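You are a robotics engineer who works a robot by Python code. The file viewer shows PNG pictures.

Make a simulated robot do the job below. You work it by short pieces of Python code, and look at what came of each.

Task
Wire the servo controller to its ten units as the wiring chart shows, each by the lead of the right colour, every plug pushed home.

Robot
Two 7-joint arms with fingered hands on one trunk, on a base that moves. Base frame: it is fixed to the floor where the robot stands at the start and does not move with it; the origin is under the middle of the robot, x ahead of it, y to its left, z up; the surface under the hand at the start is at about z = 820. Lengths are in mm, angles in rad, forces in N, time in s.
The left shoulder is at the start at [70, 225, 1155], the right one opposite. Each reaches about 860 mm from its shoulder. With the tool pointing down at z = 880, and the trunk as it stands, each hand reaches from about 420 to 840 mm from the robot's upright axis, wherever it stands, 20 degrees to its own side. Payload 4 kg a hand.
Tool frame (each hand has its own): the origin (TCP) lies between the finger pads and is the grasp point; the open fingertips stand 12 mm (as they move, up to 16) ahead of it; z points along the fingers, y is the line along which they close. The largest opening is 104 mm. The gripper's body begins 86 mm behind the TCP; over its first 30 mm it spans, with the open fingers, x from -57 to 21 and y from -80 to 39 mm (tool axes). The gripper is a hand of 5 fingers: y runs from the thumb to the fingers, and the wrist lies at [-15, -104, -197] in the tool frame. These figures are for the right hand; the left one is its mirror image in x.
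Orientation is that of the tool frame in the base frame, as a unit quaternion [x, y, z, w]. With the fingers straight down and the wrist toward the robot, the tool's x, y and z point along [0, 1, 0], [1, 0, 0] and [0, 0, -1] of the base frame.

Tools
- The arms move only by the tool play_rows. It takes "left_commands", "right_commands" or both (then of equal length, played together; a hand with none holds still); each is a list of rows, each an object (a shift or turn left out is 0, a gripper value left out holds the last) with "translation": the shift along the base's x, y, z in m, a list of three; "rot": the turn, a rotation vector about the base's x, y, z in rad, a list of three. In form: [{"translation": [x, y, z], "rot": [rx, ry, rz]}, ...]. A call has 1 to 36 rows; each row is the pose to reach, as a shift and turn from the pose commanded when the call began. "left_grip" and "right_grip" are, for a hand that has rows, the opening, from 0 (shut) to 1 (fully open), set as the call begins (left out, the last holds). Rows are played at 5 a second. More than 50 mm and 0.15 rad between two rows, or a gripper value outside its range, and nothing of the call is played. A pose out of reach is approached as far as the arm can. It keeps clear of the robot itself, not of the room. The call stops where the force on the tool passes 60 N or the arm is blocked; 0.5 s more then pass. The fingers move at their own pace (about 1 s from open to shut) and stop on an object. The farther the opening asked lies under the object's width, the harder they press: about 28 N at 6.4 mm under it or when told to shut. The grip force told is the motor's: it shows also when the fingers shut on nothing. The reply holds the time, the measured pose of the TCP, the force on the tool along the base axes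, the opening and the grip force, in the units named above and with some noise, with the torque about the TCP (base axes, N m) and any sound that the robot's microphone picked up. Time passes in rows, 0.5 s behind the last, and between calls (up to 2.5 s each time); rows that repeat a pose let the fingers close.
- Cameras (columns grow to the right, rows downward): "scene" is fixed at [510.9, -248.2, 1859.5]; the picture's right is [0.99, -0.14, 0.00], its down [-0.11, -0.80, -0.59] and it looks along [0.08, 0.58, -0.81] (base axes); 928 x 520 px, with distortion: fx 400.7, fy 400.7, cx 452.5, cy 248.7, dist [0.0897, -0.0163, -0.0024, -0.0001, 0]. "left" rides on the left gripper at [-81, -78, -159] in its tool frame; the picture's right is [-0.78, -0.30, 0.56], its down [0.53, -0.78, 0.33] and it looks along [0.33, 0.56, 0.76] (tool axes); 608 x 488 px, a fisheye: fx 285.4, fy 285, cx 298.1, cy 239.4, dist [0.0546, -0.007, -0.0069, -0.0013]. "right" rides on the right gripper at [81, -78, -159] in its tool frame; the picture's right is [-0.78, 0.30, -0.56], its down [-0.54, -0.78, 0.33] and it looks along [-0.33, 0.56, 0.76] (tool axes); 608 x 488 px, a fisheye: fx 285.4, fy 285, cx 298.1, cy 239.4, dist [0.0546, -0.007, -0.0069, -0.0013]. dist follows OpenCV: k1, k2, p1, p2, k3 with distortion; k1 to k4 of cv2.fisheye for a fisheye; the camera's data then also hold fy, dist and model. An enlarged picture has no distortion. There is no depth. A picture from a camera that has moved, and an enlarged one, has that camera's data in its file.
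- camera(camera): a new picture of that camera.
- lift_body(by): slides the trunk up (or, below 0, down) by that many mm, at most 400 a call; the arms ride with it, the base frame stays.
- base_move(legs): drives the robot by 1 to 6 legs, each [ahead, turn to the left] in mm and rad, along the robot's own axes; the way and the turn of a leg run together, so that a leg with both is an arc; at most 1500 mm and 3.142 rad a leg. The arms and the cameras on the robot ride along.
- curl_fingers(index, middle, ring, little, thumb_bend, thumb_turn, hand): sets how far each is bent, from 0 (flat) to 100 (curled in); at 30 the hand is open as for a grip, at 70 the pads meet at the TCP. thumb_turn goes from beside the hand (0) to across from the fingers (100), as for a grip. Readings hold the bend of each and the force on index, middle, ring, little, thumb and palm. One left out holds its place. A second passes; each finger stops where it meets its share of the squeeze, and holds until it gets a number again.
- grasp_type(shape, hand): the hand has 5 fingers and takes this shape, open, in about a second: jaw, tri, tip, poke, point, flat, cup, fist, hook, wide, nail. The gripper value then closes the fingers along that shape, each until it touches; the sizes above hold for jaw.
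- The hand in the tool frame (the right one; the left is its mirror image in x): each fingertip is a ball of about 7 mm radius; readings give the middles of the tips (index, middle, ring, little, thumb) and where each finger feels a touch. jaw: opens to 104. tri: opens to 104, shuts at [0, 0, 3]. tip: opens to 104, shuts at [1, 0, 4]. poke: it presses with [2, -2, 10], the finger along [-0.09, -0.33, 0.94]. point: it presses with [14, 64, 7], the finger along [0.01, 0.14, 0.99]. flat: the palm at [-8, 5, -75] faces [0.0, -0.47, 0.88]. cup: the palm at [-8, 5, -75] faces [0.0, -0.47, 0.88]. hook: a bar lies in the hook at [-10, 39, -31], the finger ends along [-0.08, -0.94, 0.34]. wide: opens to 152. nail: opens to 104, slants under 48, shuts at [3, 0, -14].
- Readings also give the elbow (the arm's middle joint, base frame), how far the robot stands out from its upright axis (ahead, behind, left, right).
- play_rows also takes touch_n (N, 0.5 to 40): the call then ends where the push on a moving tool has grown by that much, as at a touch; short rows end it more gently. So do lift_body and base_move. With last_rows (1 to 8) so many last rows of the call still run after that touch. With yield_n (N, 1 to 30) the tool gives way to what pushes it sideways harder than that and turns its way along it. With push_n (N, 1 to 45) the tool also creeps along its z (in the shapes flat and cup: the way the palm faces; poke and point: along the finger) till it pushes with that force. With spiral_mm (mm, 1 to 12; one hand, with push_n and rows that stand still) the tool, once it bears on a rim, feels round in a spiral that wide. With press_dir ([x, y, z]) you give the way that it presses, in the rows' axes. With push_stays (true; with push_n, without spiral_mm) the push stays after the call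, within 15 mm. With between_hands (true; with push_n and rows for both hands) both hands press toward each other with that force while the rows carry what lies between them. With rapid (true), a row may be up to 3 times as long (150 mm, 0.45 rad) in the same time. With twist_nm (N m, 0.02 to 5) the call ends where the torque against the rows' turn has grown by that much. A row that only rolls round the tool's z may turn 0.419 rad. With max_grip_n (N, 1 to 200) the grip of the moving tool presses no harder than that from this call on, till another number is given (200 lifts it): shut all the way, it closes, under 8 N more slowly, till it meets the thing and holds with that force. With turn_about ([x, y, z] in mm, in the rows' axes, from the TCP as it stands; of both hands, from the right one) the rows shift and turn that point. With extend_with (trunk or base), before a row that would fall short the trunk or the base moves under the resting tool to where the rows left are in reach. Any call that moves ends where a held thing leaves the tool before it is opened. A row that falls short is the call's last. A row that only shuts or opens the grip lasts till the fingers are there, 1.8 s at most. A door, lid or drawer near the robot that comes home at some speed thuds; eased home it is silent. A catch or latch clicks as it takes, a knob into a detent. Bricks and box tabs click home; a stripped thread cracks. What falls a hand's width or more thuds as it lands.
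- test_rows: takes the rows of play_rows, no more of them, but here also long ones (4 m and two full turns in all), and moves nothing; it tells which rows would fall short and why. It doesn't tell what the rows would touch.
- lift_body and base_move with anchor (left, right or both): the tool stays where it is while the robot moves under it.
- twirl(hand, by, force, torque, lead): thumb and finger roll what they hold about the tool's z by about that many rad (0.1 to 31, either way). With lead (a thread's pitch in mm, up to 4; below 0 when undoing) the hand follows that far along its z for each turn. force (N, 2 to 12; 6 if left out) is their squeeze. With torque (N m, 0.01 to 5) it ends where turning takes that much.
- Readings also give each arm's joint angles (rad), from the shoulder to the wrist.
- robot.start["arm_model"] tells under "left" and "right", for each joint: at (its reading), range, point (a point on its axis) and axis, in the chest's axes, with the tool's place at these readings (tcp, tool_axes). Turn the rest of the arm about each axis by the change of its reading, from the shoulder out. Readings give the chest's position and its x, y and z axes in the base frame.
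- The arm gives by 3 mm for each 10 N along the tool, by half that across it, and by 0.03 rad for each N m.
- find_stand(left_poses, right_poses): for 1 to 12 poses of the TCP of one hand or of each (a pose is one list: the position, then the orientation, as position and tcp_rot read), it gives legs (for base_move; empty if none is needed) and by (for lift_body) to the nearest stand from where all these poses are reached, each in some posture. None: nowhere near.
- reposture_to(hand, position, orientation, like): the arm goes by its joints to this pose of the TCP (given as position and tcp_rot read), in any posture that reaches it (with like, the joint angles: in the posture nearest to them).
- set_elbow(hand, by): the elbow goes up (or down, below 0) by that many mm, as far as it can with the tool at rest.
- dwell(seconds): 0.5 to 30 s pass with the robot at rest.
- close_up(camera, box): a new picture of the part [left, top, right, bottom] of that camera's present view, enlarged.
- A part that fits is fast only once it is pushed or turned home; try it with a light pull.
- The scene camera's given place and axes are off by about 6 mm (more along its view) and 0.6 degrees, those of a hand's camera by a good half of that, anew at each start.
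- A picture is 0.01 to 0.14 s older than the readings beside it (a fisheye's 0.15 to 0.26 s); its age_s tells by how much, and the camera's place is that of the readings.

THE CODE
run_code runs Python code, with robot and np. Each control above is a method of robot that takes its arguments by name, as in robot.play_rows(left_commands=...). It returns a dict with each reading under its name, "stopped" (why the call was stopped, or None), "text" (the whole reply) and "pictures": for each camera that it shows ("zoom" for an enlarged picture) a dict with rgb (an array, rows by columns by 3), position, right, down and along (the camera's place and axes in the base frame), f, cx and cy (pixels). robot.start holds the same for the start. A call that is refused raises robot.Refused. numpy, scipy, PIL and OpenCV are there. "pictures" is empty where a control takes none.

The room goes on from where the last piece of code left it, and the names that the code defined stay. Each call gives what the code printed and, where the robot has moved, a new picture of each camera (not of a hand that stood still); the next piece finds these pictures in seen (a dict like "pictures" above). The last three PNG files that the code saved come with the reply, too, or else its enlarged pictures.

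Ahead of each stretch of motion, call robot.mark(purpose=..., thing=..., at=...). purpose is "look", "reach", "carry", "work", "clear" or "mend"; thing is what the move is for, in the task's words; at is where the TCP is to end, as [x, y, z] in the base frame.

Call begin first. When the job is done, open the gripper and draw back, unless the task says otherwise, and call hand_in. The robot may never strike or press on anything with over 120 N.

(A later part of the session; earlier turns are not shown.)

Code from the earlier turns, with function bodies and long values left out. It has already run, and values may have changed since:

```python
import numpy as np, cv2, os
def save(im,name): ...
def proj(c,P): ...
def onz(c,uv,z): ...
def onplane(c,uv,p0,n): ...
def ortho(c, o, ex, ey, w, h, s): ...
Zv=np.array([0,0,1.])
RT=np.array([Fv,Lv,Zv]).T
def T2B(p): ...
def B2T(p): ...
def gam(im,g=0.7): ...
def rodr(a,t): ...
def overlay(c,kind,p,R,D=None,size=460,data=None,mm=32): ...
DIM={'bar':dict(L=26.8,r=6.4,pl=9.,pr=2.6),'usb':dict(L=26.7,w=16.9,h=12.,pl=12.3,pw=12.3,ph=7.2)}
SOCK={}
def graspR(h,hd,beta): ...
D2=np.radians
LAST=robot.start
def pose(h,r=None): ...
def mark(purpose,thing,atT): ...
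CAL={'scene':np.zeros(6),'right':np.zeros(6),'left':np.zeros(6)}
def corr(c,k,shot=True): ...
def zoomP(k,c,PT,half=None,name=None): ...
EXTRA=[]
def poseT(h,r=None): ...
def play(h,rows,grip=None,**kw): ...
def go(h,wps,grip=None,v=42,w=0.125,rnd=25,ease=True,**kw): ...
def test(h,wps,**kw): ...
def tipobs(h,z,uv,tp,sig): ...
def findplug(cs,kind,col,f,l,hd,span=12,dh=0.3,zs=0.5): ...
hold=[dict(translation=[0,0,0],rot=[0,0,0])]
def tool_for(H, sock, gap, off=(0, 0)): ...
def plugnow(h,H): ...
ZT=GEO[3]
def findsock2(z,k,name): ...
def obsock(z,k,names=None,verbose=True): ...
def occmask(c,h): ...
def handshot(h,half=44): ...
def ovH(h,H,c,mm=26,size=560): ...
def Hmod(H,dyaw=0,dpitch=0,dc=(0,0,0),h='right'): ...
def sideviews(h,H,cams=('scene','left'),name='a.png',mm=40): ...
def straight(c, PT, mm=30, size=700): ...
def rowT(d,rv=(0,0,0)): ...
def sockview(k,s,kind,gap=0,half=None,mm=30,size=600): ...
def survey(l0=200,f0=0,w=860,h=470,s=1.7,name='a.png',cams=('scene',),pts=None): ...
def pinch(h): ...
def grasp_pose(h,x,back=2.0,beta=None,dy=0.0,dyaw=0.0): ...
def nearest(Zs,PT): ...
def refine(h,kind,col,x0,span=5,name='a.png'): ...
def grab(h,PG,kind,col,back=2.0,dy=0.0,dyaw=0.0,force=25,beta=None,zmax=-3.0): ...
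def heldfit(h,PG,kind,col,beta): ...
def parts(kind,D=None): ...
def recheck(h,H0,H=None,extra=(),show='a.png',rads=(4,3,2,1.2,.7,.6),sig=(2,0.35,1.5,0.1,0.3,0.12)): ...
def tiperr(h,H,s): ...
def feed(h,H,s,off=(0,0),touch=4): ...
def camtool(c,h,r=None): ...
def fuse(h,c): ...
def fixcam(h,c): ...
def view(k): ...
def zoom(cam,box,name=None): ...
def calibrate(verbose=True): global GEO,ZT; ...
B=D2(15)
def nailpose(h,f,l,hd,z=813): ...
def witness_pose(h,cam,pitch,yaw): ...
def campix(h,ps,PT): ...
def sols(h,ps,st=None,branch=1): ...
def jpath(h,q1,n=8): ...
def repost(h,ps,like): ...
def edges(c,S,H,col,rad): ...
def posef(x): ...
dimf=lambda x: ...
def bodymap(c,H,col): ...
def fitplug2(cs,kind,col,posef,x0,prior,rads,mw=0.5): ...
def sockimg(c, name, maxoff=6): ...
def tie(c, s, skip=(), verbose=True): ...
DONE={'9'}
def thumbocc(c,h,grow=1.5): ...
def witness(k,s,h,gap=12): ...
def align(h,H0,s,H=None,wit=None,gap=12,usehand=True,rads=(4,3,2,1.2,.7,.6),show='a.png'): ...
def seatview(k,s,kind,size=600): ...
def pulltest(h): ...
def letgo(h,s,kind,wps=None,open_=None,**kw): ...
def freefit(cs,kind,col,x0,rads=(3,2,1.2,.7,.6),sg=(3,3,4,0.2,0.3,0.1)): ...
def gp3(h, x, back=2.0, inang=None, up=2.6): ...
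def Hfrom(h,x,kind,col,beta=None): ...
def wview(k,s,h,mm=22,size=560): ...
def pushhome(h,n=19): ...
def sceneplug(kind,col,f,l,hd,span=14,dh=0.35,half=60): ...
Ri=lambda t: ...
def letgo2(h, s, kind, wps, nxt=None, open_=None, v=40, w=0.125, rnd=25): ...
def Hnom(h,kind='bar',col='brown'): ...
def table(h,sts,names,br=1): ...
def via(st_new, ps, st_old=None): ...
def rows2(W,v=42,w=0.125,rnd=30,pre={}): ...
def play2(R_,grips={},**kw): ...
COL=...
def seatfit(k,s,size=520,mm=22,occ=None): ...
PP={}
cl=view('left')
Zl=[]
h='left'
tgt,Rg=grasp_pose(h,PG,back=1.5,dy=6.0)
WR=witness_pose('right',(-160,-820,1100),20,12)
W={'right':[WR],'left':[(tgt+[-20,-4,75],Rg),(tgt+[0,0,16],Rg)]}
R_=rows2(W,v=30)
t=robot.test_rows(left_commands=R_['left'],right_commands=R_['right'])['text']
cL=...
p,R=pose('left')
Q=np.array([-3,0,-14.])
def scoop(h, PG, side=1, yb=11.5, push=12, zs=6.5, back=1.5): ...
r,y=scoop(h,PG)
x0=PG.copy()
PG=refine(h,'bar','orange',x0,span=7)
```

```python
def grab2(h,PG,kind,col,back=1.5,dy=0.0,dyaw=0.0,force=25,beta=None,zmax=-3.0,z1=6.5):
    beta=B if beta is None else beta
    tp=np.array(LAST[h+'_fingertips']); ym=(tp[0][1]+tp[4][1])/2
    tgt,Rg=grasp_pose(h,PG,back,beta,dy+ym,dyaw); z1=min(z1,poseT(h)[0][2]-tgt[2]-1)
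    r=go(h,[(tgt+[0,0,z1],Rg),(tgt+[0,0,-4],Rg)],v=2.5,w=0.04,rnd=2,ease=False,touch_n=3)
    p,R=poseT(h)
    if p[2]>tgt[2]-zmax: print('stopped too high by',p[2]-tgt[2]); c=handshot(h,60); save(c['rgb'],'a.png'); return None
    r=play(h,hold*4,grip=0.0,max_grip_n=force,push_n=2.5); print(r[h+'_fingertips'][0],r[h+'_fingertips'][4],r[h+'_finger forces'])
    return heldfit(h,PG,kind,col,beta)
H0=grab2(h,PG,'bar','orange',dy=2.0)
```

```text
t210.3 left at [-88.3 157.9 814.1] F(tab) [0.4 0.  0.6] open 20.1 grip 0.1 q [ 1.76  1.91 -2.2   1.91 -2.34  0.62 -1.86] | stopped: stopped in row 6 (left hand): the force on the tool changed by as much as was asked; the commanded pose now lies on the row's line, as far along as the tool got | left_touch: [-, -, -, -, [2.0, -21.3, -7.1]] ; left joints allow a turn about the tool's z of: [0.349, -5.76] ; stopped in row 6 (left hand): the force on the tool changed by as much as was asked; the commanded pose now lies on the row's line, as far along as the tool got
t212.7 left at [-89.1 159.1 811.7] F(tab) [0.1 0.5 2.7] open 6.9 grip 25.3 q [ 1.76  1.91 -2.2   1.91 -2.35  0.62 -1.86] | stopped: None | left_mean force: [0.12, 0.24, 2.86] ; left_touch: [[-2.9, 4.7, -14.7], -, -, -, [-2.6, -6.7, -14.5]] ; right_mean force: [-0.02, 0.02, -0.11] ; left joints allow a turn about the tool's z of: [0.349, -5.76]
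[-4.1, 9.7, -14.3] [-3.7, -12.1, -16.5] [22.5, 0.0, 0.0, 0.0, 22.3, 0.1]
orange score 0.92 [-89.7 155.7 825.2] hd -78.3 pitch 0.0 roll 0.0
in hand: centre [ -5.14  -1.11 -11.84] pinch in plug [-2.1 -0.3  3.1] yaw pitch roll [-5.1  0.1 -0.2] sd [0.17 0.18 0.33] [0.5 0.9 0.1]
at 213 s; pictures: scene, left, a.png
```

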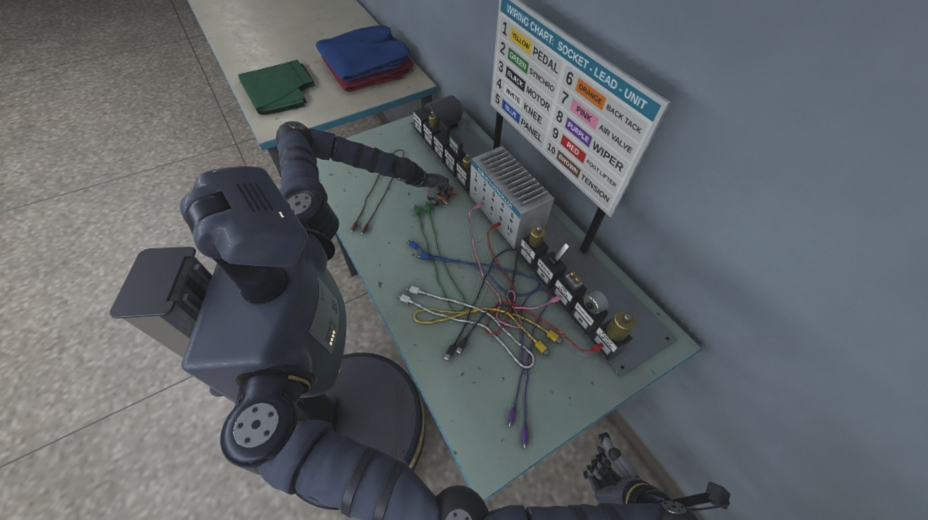

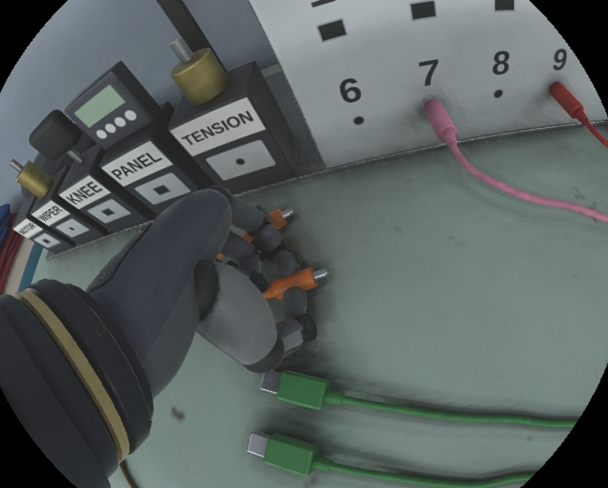

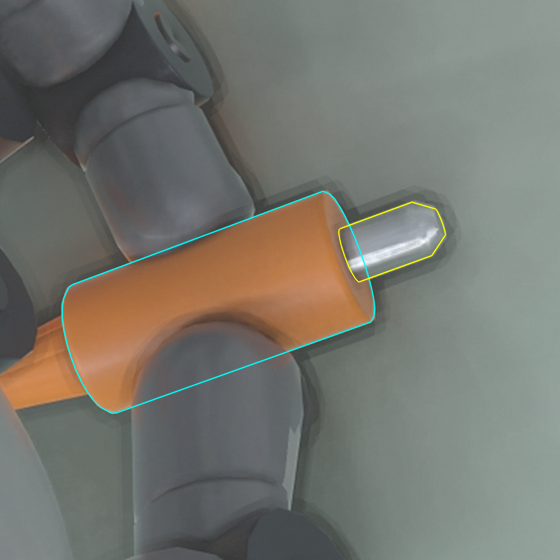

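```python
p,R=poseT(h)
mark('carry','orange lead, first plug to BACK TACK',tool_for(H0,'BACK',-9)[0])
r=go(h,[(p+[0,0,26],R),(np.array([-112,90,862.]),graspR(h,D2(-76),B)),(np.array([-118,-20,868.]),graspR(h,D2(-76),B))],v=26,rnd=25)
SV=survey(l0=620,f0=20,w=800,h=500,s=1.2)
```

```text
t215.1 left at [-116.3  -20.2  865.8] F(tab) [ 0.   0.1 -0.7] open 6.2 grip 11.1 q [ 1.77  1.59 -2.14  2.27 -2.53  1.06 -1.33] | stopped: None | left_touch: [[-2.5, 5.0, -13.3], -, -, -, [-2.9, -7.6, -14.3]] ; left joints allow a turn about the tool's z of: [0.698, -5.061]
at 215 s; pictures: scene, left, a.png
```

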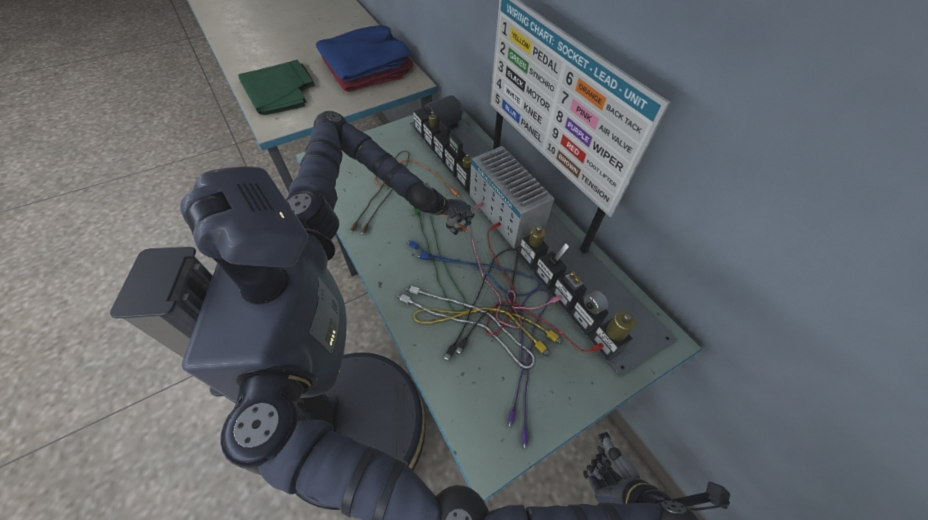

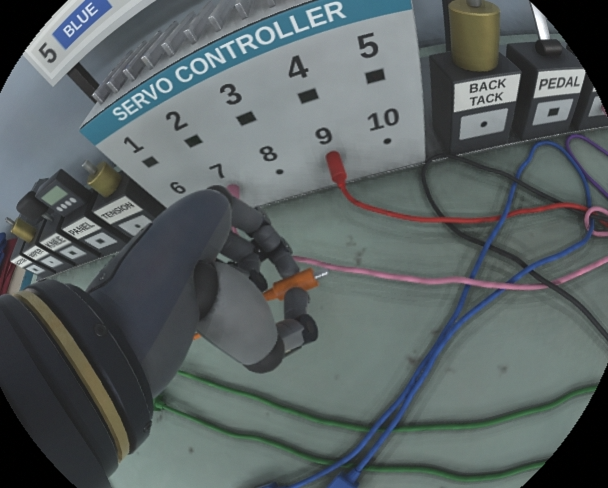

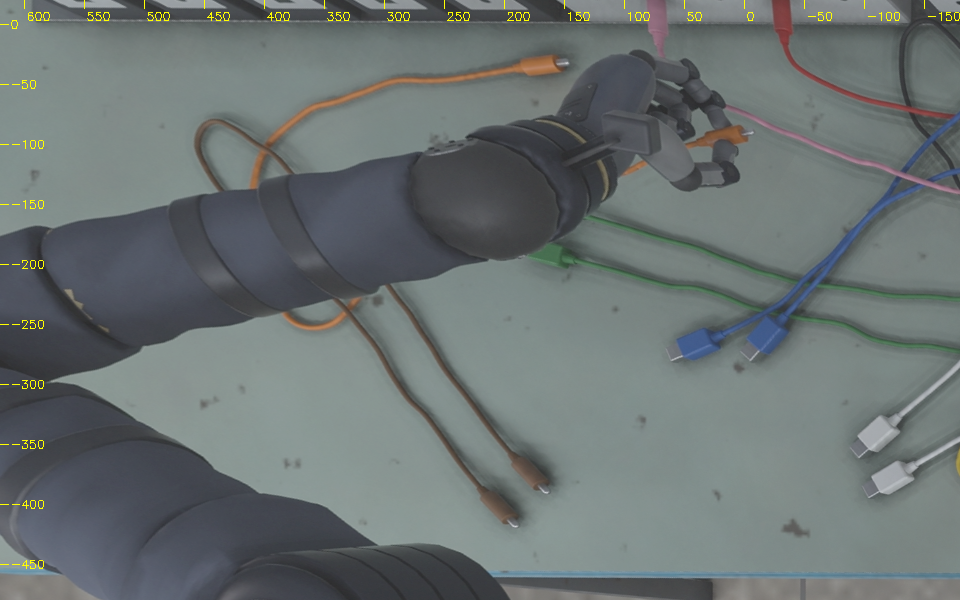

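```python
Pt,Rt=tool_for(H0,'BACK',16)
wps=[(np.array([-115,-160,868.]),graspR(h,D2(-70),B)),(np.array([-100,-250,864.]),graspR(h,D2(-50),B)),(np.array([-72,-218,856.]),graspR(h,D2(-8),B)),(Pt,Rt)]
t=test(h,wps,v=24,rnd=25)
if 'every row is in reach' in t['text']:
    r=go(h,wps,v=24,rnd=25)
    H=recheck(h,H0,show=None,sig=(2,0.6,1.5,0.1,0.3,0.12))
    H=align(h,H0,'BACK',H,gap=16)
```

```text
20 rows: every row is in reach
left fingertips at the last pose, as now bent (base frame): [[782.0, 402.0, 858.0], [766.0, 382.0, 899.0], [751.0, 372.0, 902.0], [741.0, 364.0, 904.0], [791.0, 382.0, 861.0]]
t219.6 left at [ -39.8 -194.9  844. ] F(tab) [-0.   0.4  0.6] open 6.2 grip 10.8 q [ 1.56  0.45 -1.94  1.28 -1.8   1.81 -0.09] | stopped: None | left_touch: [[-3.1, 5.8, -13.4], -, -, -, [-2.9, -6.5, -14.0]] ; left joints allow a turn about the tool's z of: [2.793, -3.316]
in hand: centre [ -5.   -1.4 -10.3] pinch in plug [-3.6 -0.5  3.7] yaw pitch roll [-2.9  0.4 -0.2] sd [0.19 0.21 0.36] [0.7 1.4 0.1]
tie right ['BACK 1.6', 'PEDAL 1.5', '10 1.6'] spread [0.  0.3 0.2]
in hand [ -4.9  -1.3 -10. ] ypr [-3.6 -1.  -0.2] delta [-0.7 -0.1 -0.5] sd [0.5 0.9 0.1] [0.3 0.9 0.5]
tip depth -16.4 left 1.6 up -1.4 | yaw 1.4 pitch 0.7 roll -0.4
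at 221 s; pictures: scene, left, a.png
```

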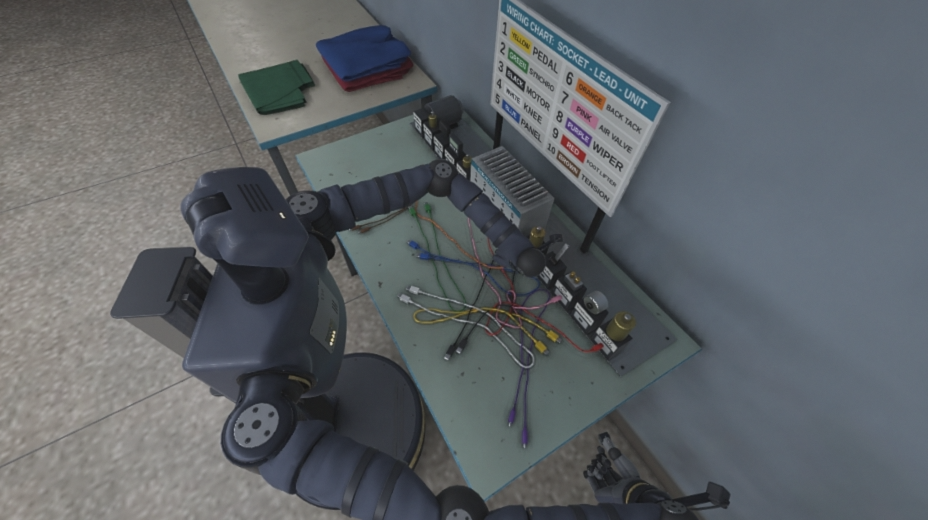

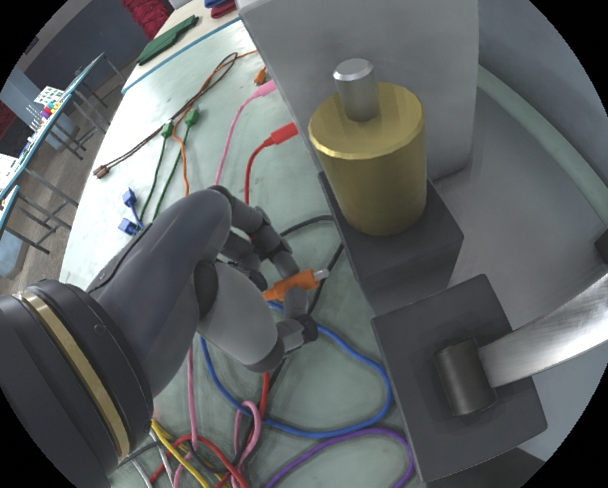

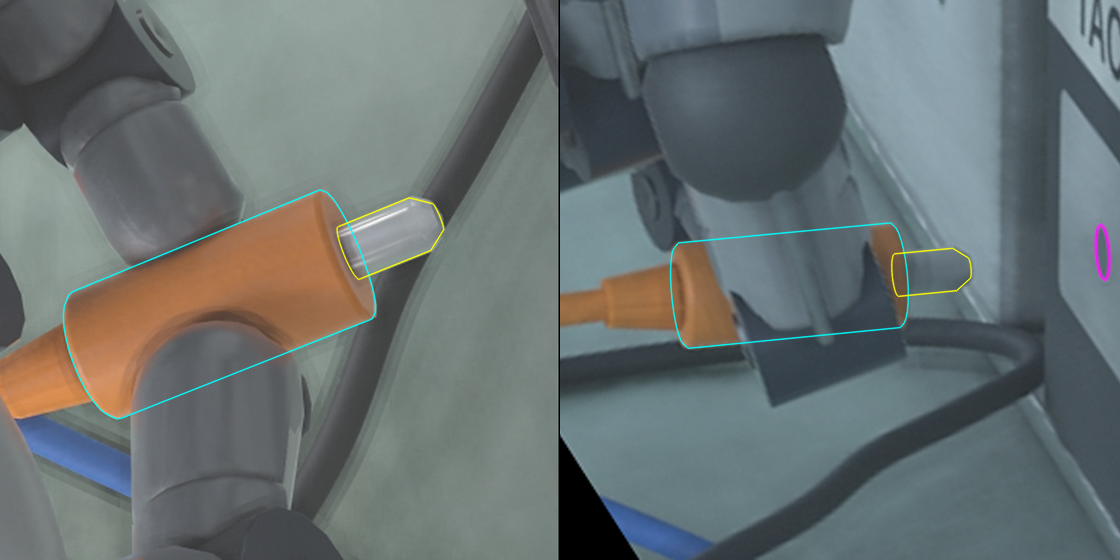

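```python
def closein(h,H0,H,s,usehand=True,gap=4,lim=3):
    Pt,Rt=tool_for(H,s,gap); r=go(h,[(Pt,Rt)],v=8,w=0.05)
    H=align(h,H0,s,H,gap=gap,usehand=usehand,rads=(2,1.2,.7,.6)); tip,Rp=plugnow(h,H); e=tip-SOCK[s]; k='left' if h=='right' else 'right'
    if abs(e[1])<lim and abs(e[2])<lim:
        mark('work',COL[s]+' plug into '+s,tool_for(H,s,-DIM[H['kind']]['pl'])[0])
        e=feed(h,H,s,touch=3); save(wview(k,s,h)['rgb'],'b.png')
    else: print('not fed')
    return H
H=closein(h,H0,H,'BACK')
```

```text
t222.1 left at [ -28.7 -195.1  846.6] F(tab) [0.3 0.3 0.6] open 6.2 grip 11.6 q [ 1.56  0.44 -1.94  1.25 -1.82  1.8  -0.15] | stopped: None | left_touch: [[-3.8, 5.0, -12.9], -, -, -, [-2.8, -7.2, -14.0]] ; left joints allow a turn about the tool's z of: [2.618, -3.316]
tie right ['PEDAL 1.5'] spread [0.]
in hand [-4.7 -1.3 -9.6] ypr [-4.  -1.8 -0.2] delta [-1.2 -0.  -0.7] sd [0.5 0.7 0.1] [0.3 0.9 0.5]
tip depth -4.8 left -0.3 up 0.3 | yaw -0.6 pitch 1.1 roll -0.2
t224.5 left at [ -22.9 -198.2  846.6] F(tab) [-0.3 -1.2 -0.6] open 6.3 grip 18.8 q [ 1.56  0.42 -1.94  1.18 -1.81  1.8  -0.2 ] | stopped: stopped in row 7 (left hand): the force on the tool changed by as much as was asked; the commanded pose now lies on the row's line, as far along as the tool got | left_touch: [[-3.3, 4.3, -12.9], -, -, -, [-3.2, -6.6, -12.9]] ; left joints allow a turn about the tool's z of: [2.618, -3.316] ; stopped in row 7 (left hand): the force on the tool changed by as much as was asked; the commanded pose now lies on the row's line, as far along as the tool got
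tip depth 1.0 left -3.1 up -0.3 | yaw -0.1 pitch -0.1 roll -0.1
at 225 s; pictures: scene, left, a.png, b.png
```

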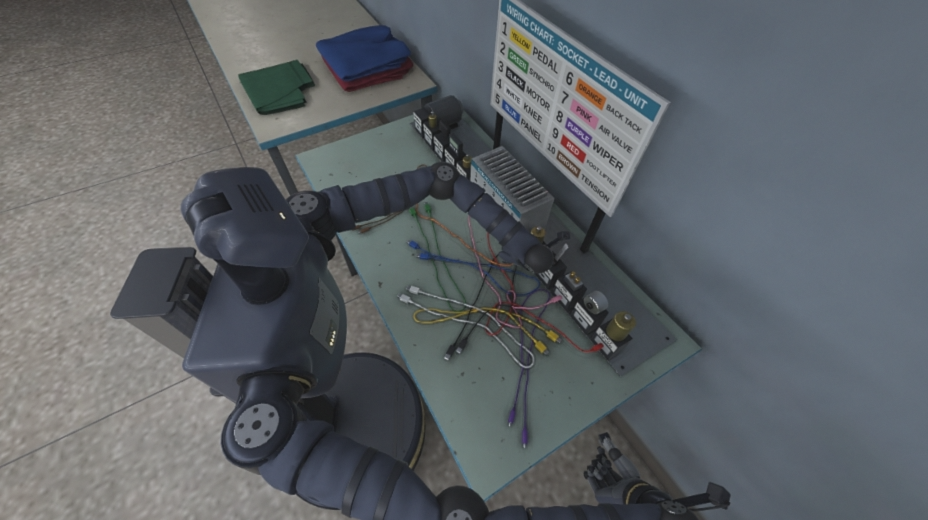

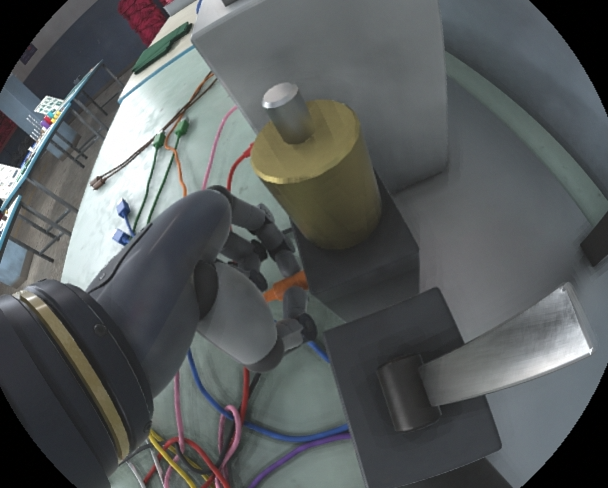

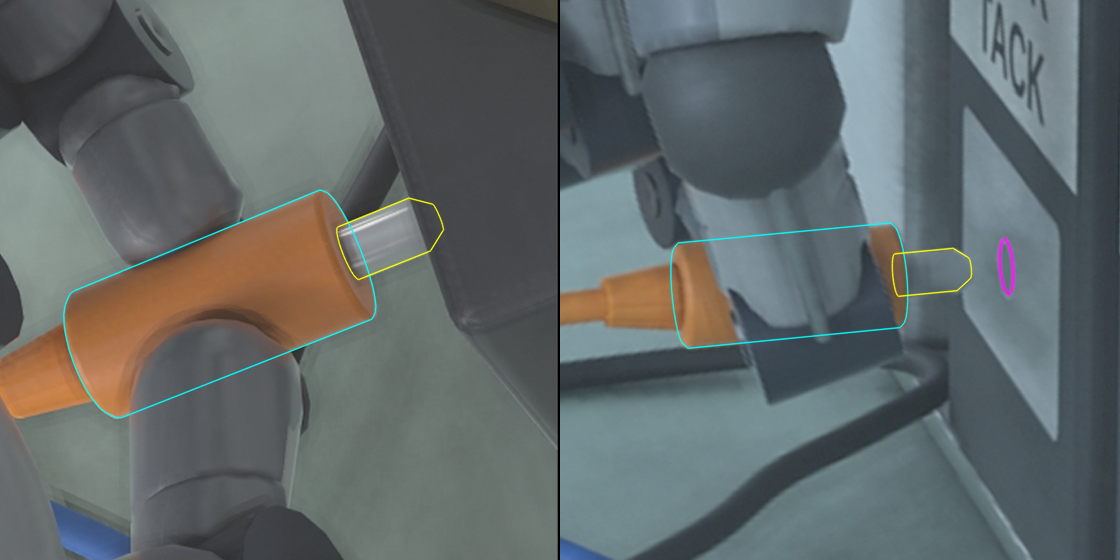

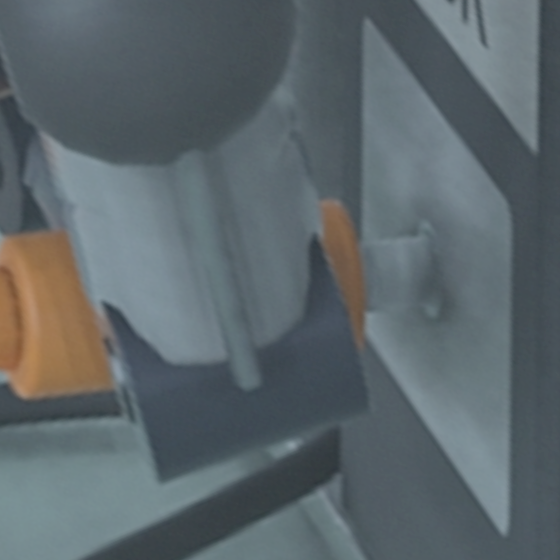

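```python
for i in range(4): view(h)
tiperr(h,H,'BACK')
H2=align(h,H0,'BACK',H,gap=0,usehand=False,rads=(2,1.2,.7,.6))
```

```text
tip depth 1.0 left -3.1 up -0.3 | yaw -0.1 pitch -0.0 roll -0.2
tie right ['BACK 2.5', 'PEDAL 0.6'] spread [0.3 1.4]
in hand [ -4.4  -1.3 -10. ] ypr [-3.9 -2.1 -0.2] delta [-0.9  0.5  0.6] sd [1.1 1.8 0.1] [0.6 0.9 0.7]
tip depth 1.0 left -2.5 up 1.5 | yaw -0.0 pitch 0.3 roll -0.2
at 225 s; pictures: a.png
```

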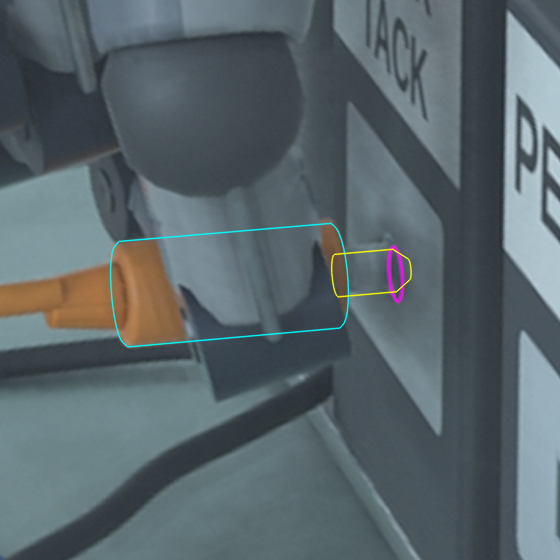

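```python
snap,d=pushhome(h)
if snap: d=pulltest(h)
save(seatfit('right','BACK',occ=h),'a.png')
```

```text
t227.0 left at [  -6.2 -195.9  846.5] F(tab) [-16.    2.4  -1.1] open 6.0 grip 25.0 q [ 1.55  0.39 -1.94  1.08 -1.81  1.78 -0.27] | stopped: None | left_mean force: [-10.81, -3.16, -0.34] ; left_touch: [[-0.5, 4.6, -10.6], -, -, -, [-1.3, -7.1, -12.6]] ; right_mean force: [0.01, 0.08, -0.25] ; left joints allow a turn about the tool's z of: [2.618, -3.491] ; heard: snap
push: went [16.6  2.2 -0. ] snap True
t228.3 left at [ -10.4 -196.   845.6] F(tab) [ 5.4 -1.5 -0.1] open 5.5 grip 24.9 q [ 1.55  0.41 -1.94  1.13 -1.81  1.78 -0.24] | stopped: None | left_mean force: [0.17, 0.18, -0.4] ; left_touch: [[-2.1, 4.2, -10.6], -, -, -, [-5.0, -8.0, -12.0]] ; right_mean force: [0.13, 0.01, -0.16] ; left joints allow a turn about the tool's z of: [2.618, -3.316]
pull: went [-4.2 -0.  -0.9]
BACK tied True gap -0.17 dz -0.24 yaw 0.6 droop 2.7 [0.22 0.3  0.34]
at 228 s; pictures: scene, left, a.png
```

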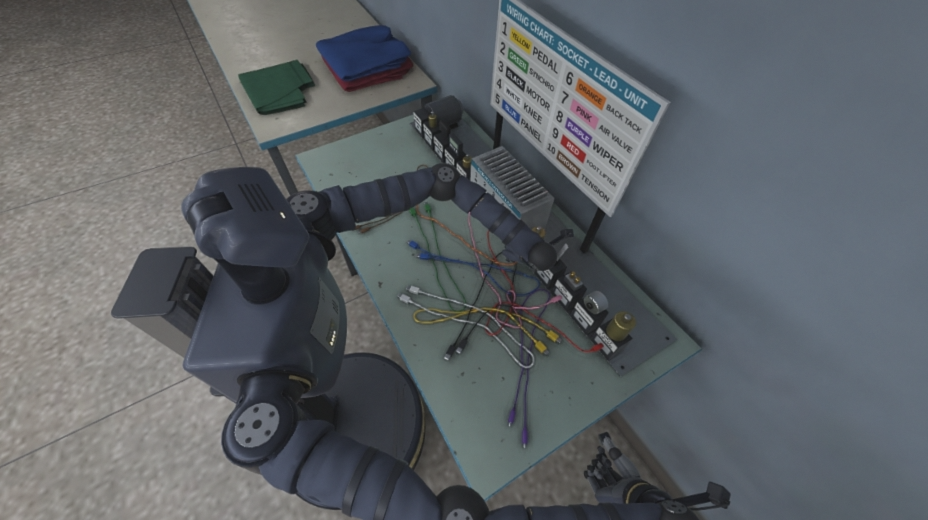

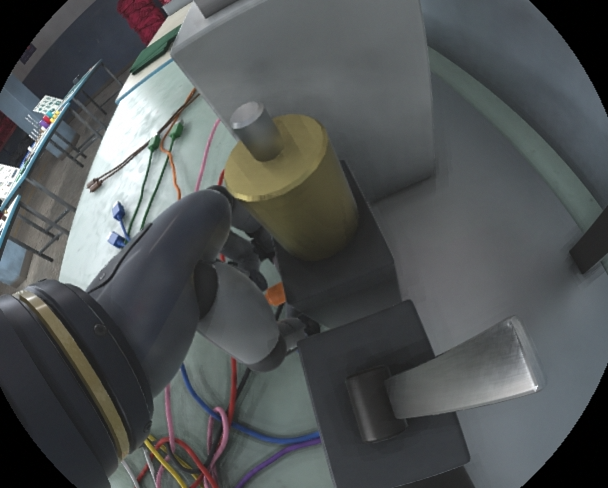

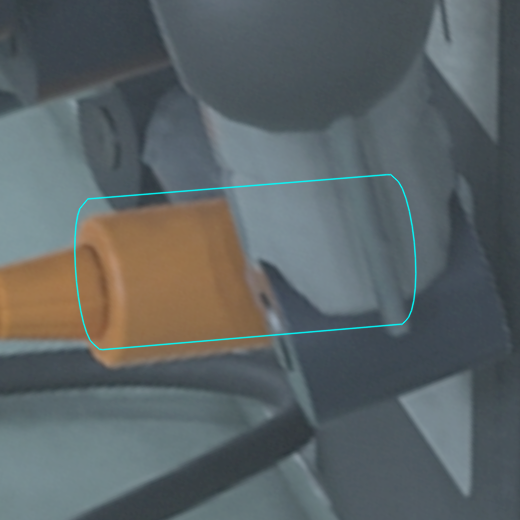

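```python
r=letgo2(h,'BACK','bar',None)
SV=survey(l0=560,f0=20,w=800,h=500,s=1.5)
cl=view('left'); z=corr(zoomP('left',cl,[-170,190,ZT],60),'left'); z2=corr(zoomP('left',cl,[-50,200,ZT],30),'left')
save(np.hstack([gam(straight(z,[-170,190,ZT],170,700)['rgb']),gam(straight(z2,[-50,200,ZT],90,700)['rgb'])]),'b.png')
```

```text
t231.9 left at [ -43.5 -196.1  890.7] F(tab) [-0.6  0.   0.2] open 20.8 grip 0.1 q [ 1.69  0.45 -2.    1.32 -1.69  1.83 -0.13] | stopped: None | left joints allow a turn about the tool's z of: [2.618, -3.316]
at 232 s; pictures: scene, left, a.png, b.png
```

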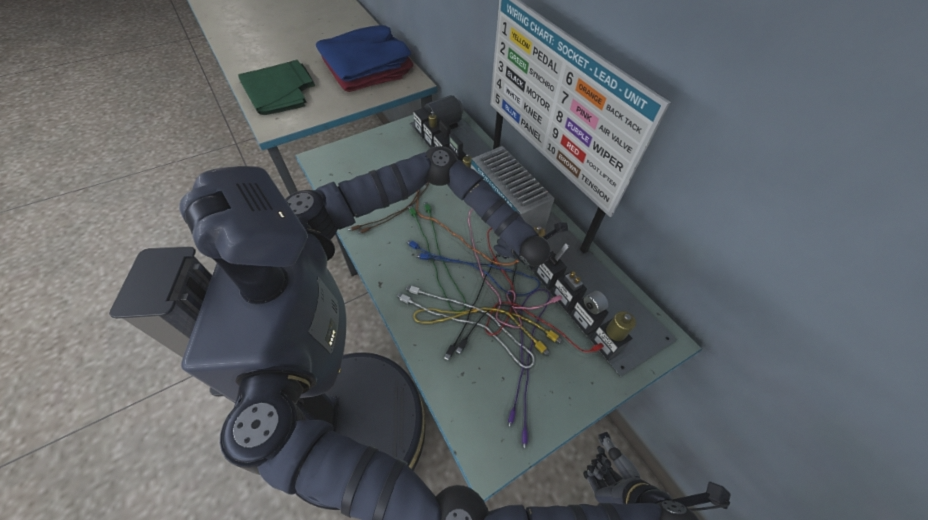

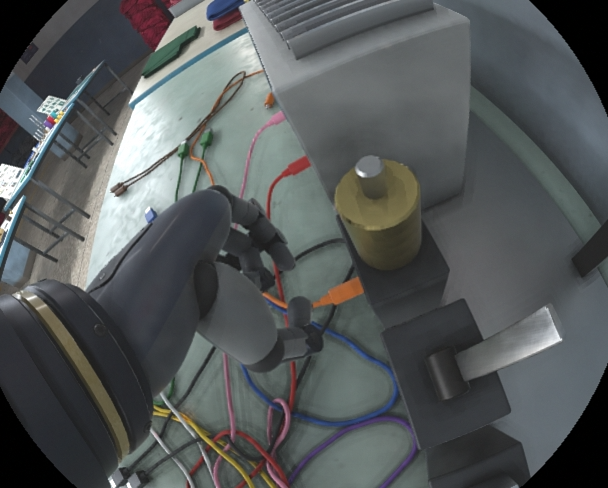

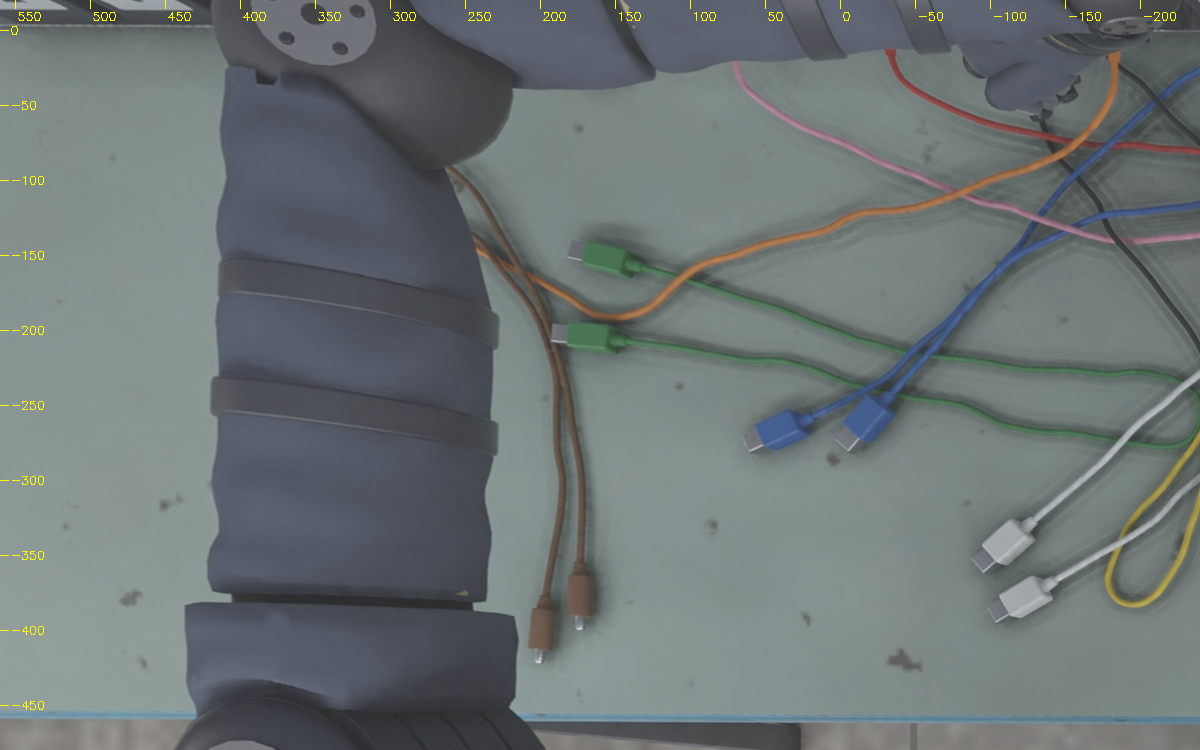

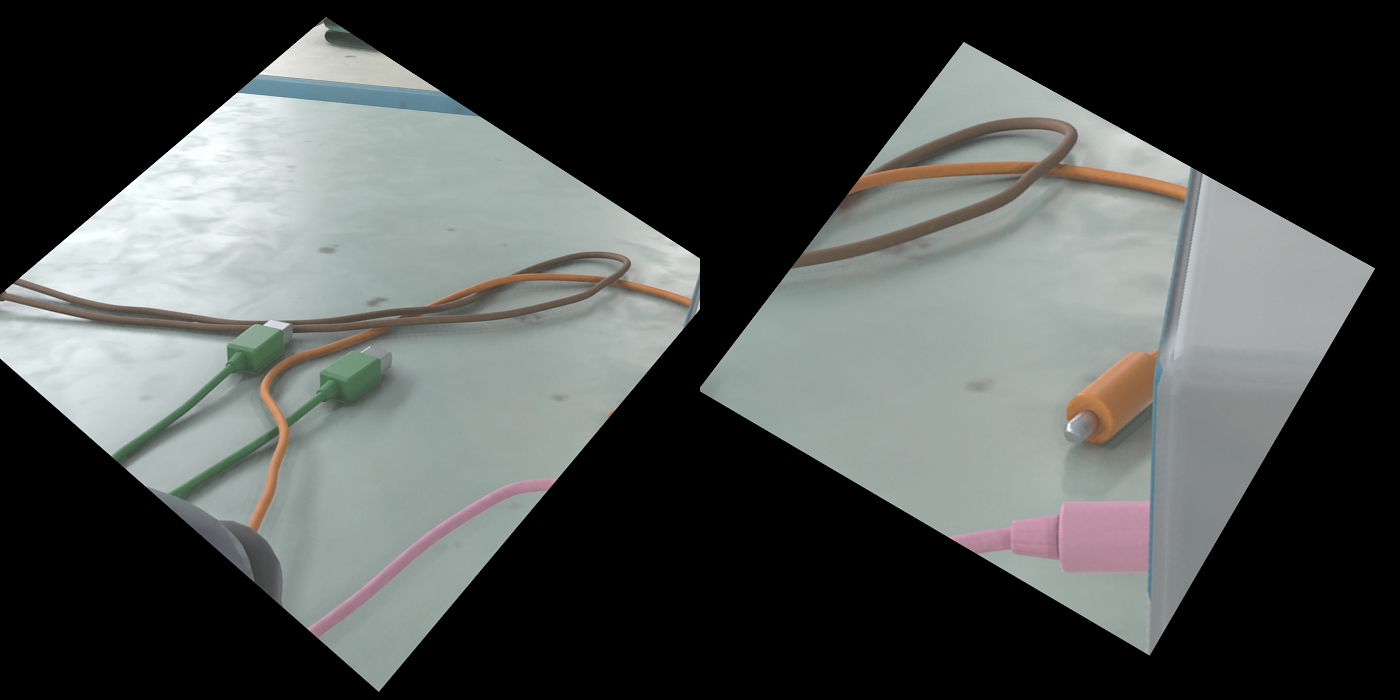

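```python
cr=view('right'); zr=corr(zoomP('right',cr,[-30,190,ZT+6],20),'right')
zr2,ok=tie(zr,'6',skip=('7','9'))
P0=B2T(onz(z2,proj(z2,T2B([0,0,0]))*0+proj(z2,onz(straight(z2,[-50,200,ZT],90,700),(410,400),ZT+6)),ZT+6)); print(P0)
cs=[straight(z2,P0,50,600),straight(zr2,P0,70,420)]
xo,ims=freefit(cs,'bar','orange',[P0[0],P0[1],ZT+6.4,D2(-100),0,0],rads=(5,3,2,1.2,.7),sg=(6,8,0.5,0.3,0.02,.1))
save(np.hstack(ims+[gam(cv2.resize(cs[1]['rgb'],(520,520)))]),'a.png')
```

```text
tie: no socket seen
[-31.036 163.789 824.604]
[-29.7 165.1 825. ] [-113.7   -0.2    0. ] sd [0.1 0.8 0.4] [0.4 0.4 0.1]
at 232 s; pictures: a.png
```

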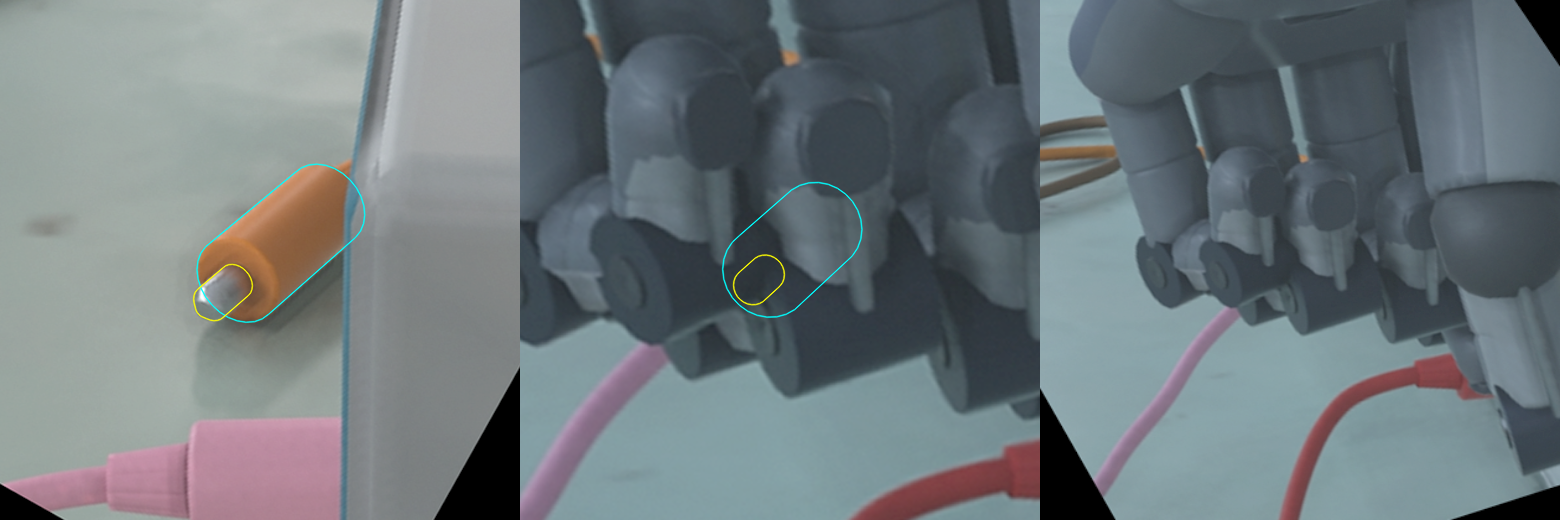

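```python
PG=xo
Rg=rodr([0,-1,0],D2(-7))@graspR(h,D2(-90),D2(5)); print(Rg.round(2))
tipn=np.array([-6,58,3.]); tipT=np.array([-15,PG[1]+8,ZT+7+1.5])
Pg=tipT-Rg@tipn; print(Pg)
wps=[(np.array([-115,-40,905.]),graspR(h,D2(-50),B)),(Pg+[-22,-10,60],Rg),(Pg+[0,0,20],Rg)]
t=test(h,wps,rnd=35)
if 'every row is in reach' in t['text']:
    mark('reach','orange lead, second plug (draw it away from the panel)',Pg)
    r=go(h,wps,grip=1.0,rnd=35); p,R=poseT(h); print([(p+R@np.array(q)).round(1) for q in r['left_fingertips']],r['left_fingertips'])
    c=corr(zoomP(h,view(h),[-25,175,ZT+15],70),h); x,pr=findplug([c],'bar','orange',*PG[[0,1,3]],span=6)
    zr=corr(zoomP('right',view('right'),[-30,170,ZT+50],20),'right'); zr,ok=tie(zr,'6')
    save(np.hstack([overlay(c,'bar',*pr,size=640,mm=55),gam(straight(zr,[-30,170,ZT+50],70,640)['rgb'])]),'a.png')
```

```text
[[-0.01  0.99 -0.12]
 [ 1.    0.   -0.09]
 [-0.09 -0.12 -0.99]]
[-72.267 179.293 836.62 ]
17 rows: every row is in reach
left fingertips at the last pose, as now bent (base frame): [[636.0, 736.0, 868.0], [614.0, 742.0, 903.0], [606.0, 757.0, 911.0], [601.0, 768.0, 916.0], [602.0, 722.0, 874.0]]
t235.6 left at [-73.1 180.4 858.4] F(tab) [-0.1  0.3 -0.5] open 101.9 grip 0.1 q [ 1.89  1.86 -2.06  1.76 -1.86  0.9  -2.63] | stopped: None | left joints allow a turn about the tool's z of: [0.175, -5.934]
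[array([-16.7, 179.7, 849.1]), array([-71.7, 193.8, 904.3]), array([-73.5, 210.2, 911.8]), array([-74.3, 221.5, 918.5]), array([-132.7,  180.3,  863. ])] [[-0.7, 57.1, 2.3], [9.4, -4.2, -46.7], [25.2, -6.9, -55.3], [35.9, -8.5, -62.8], [0.3, -59.7, 2.8]]
orange score 0.99 [-27.1 165.3 824.5] hd -114.0 pitch -1.0 roll -0.0
tie right ['1 0.6', '6 0.5', 'TENS 0.9', '2 0.6', 'PANEL 1.0', '3 0.4', '8 0.5', '4 0.3'] spread [0.2 0.2 0.4 0.2 0.4 0.1 0.1 0.2]
at 236 s; pictures: scene, left, a.png
```

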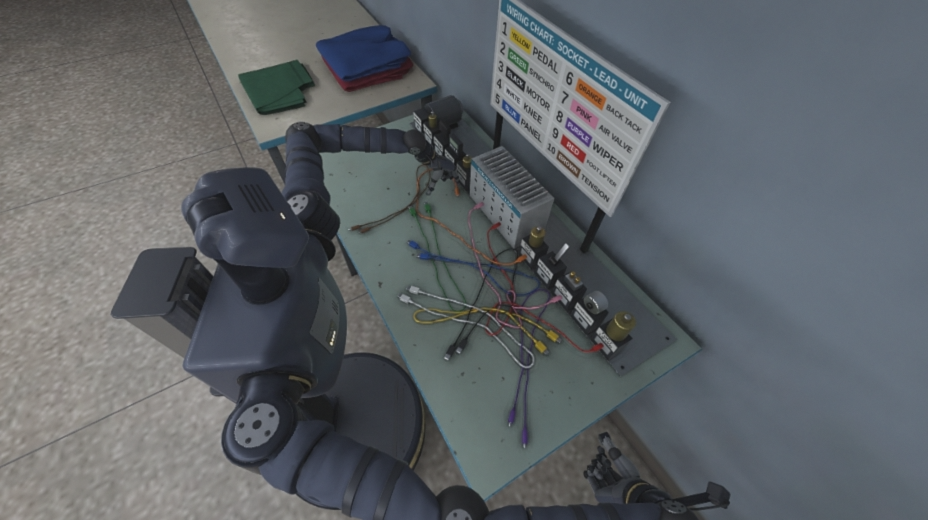

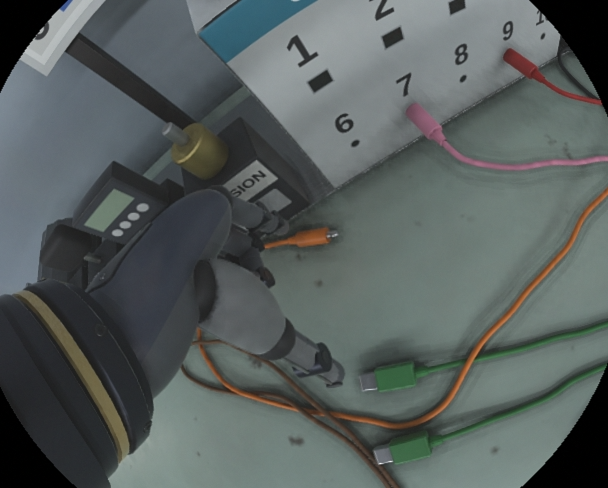

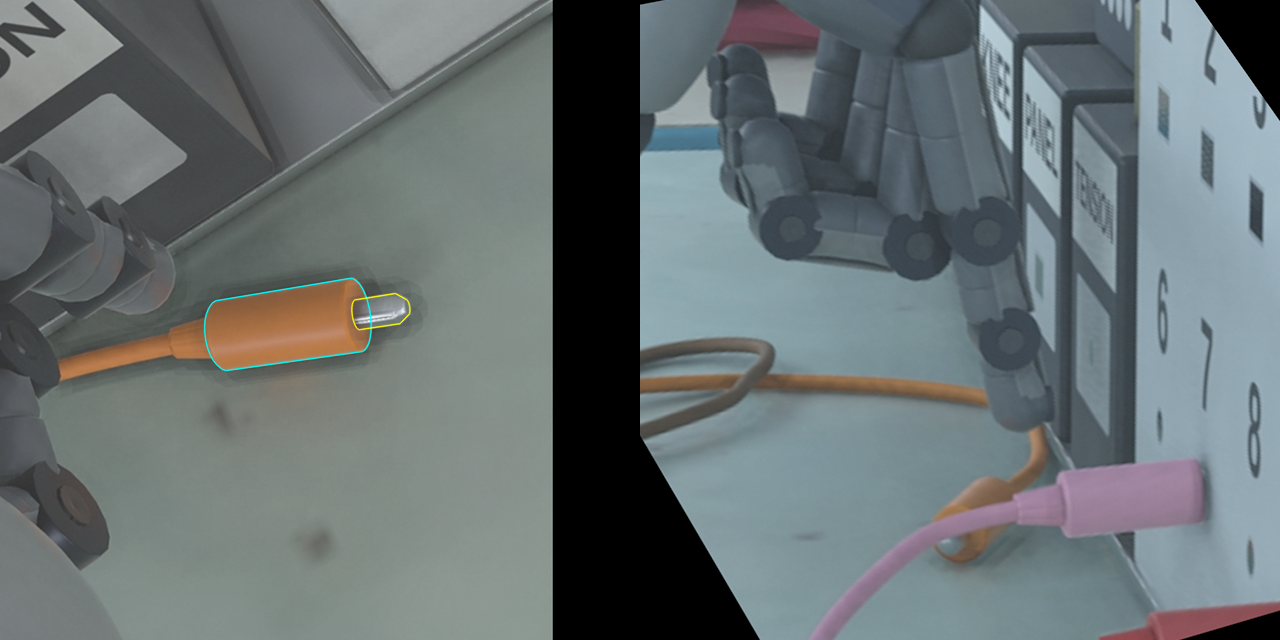

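```python
PG=x; tipn=np.array([-0.5,57.3,2.5]); d=np.array([np.cos(PG[3]),np.sin(PG[3]),0]); n=np.cross(Zv,d)
tipT=np.r_[PG[:2],ZT+7+2.5]-d*3.5+n*15.3; print(tipT)
Pg=tipT-Rg@tipn; push=np.array([-0.96,0.28,0])
mark('work','orange plug, drawn away from the panel',Pg+push*44)
r=go(h,[(Pg+[-1,0,13],Rg),(Pg,Rg),(Pg+push*44,Rg)],v=5,rnd=2,ease=False,touch_n=4)
c=corr(zoomP(h,view(h),[-62,178,ZT+8],60),h); x,pr=findplug([c],'bar','orange',-66,177,D2(-110),span=12,dh=0.7)
save(overlay(c,'bar',*pr,size=600,mm=55),'a.png')
```

```text
[-11.718 162.307 828.104]
t239.3 left at [-109.1  174.4  837. ] F(tab) [-0.2  0.5  0.8] open 101.9 grip 0.1 q [ 1.85  1.94 -2.09  1.88 -1.95  0.86 -2.56] | stopped: None | left joints allow a turn about the tool's z of: [0.175, -5.76]
orange score 0.95 [-64.1 180.7 825.1] hd -135.9 pitch 0.8 roll -0.0
at 240 s; pictures: scene, left, a.png
```

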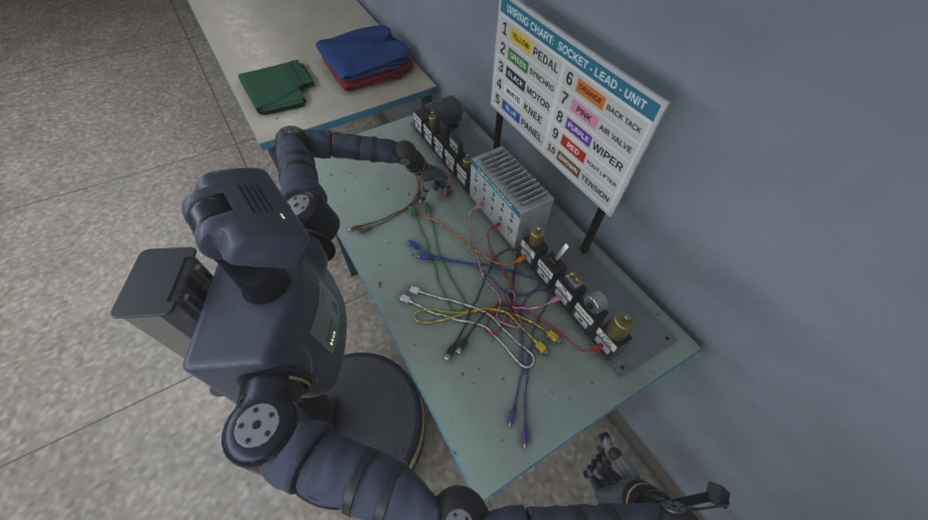

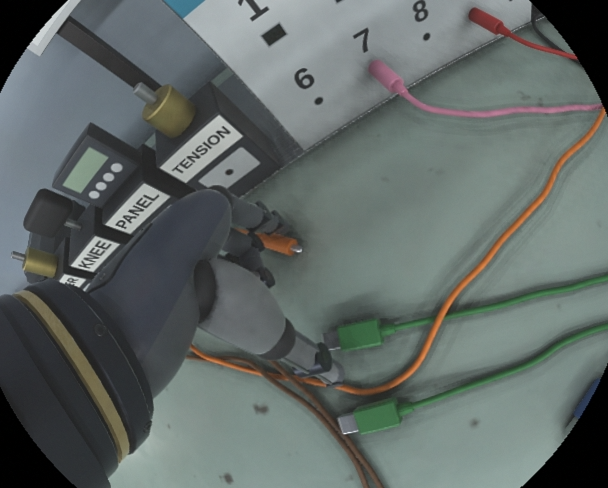

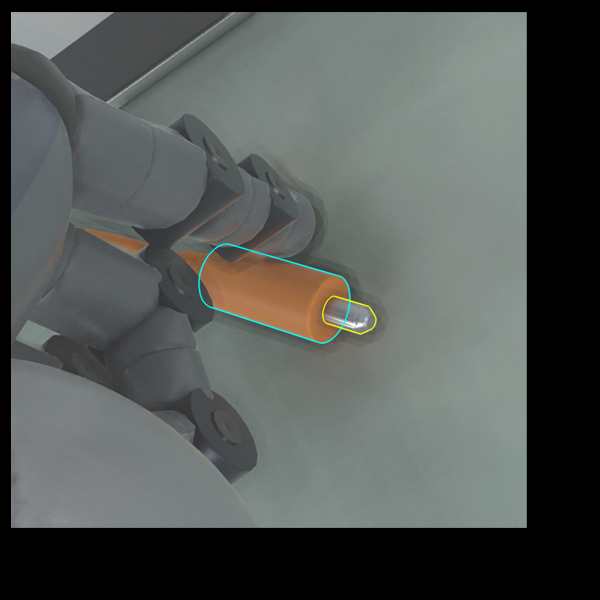

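```python
PG=x; d=np.array([np.cos(PG[3]),np.sin(PG[3]),0]); n=np.cross(Zv,d)
p,R=poseT(h); tip0=p+R@tipn; print(tip0,(tip0-PG[:3])@d,(tip0-PG[:3])@n)
t1=np.r_[PG[:2],ZT+9.5]-d*11+n*15.5; t2=t1+np.array([-0.88,0.47,0])*24
r=go(h,[((tip0+t1)/2+n*2-Rg@tipn,Rg),(t1-Rg@tipn,Rg),(t2-Rg@tipn,Rg)],v=5,rnd=3,ease=False,touch_n=4)
c=corr(zoomP(h,view(h),[-74,186,ZT+8],60),h); x,pr=findplug([c],'bar','orange',-74,186,D2(-110),span=12,dh=0.7)
save(overlay(c,'bar',*pr,size=600,mm=55),'a.png')
```

```text
[-53.14  174.291 826.989] -3.3702936442323925 12.251532999247113
t241.4 left at [-121.6  188.2  837.7] F(tab) [0.1 0.5 0.3] open 101.9 grip 0.1 q [ 1.85  2.   -2.06  1.89 -1.93  0.88 -2.62] | stopped: None | left joints allow a turn about the tool's z of: [0.175, -5.934]
orange score 0.99 [-81.1 192.6 825.3] hd -143.8 pitch 1.6 roll -0.0
at 241 s; pictures: scene, left, a.png
```

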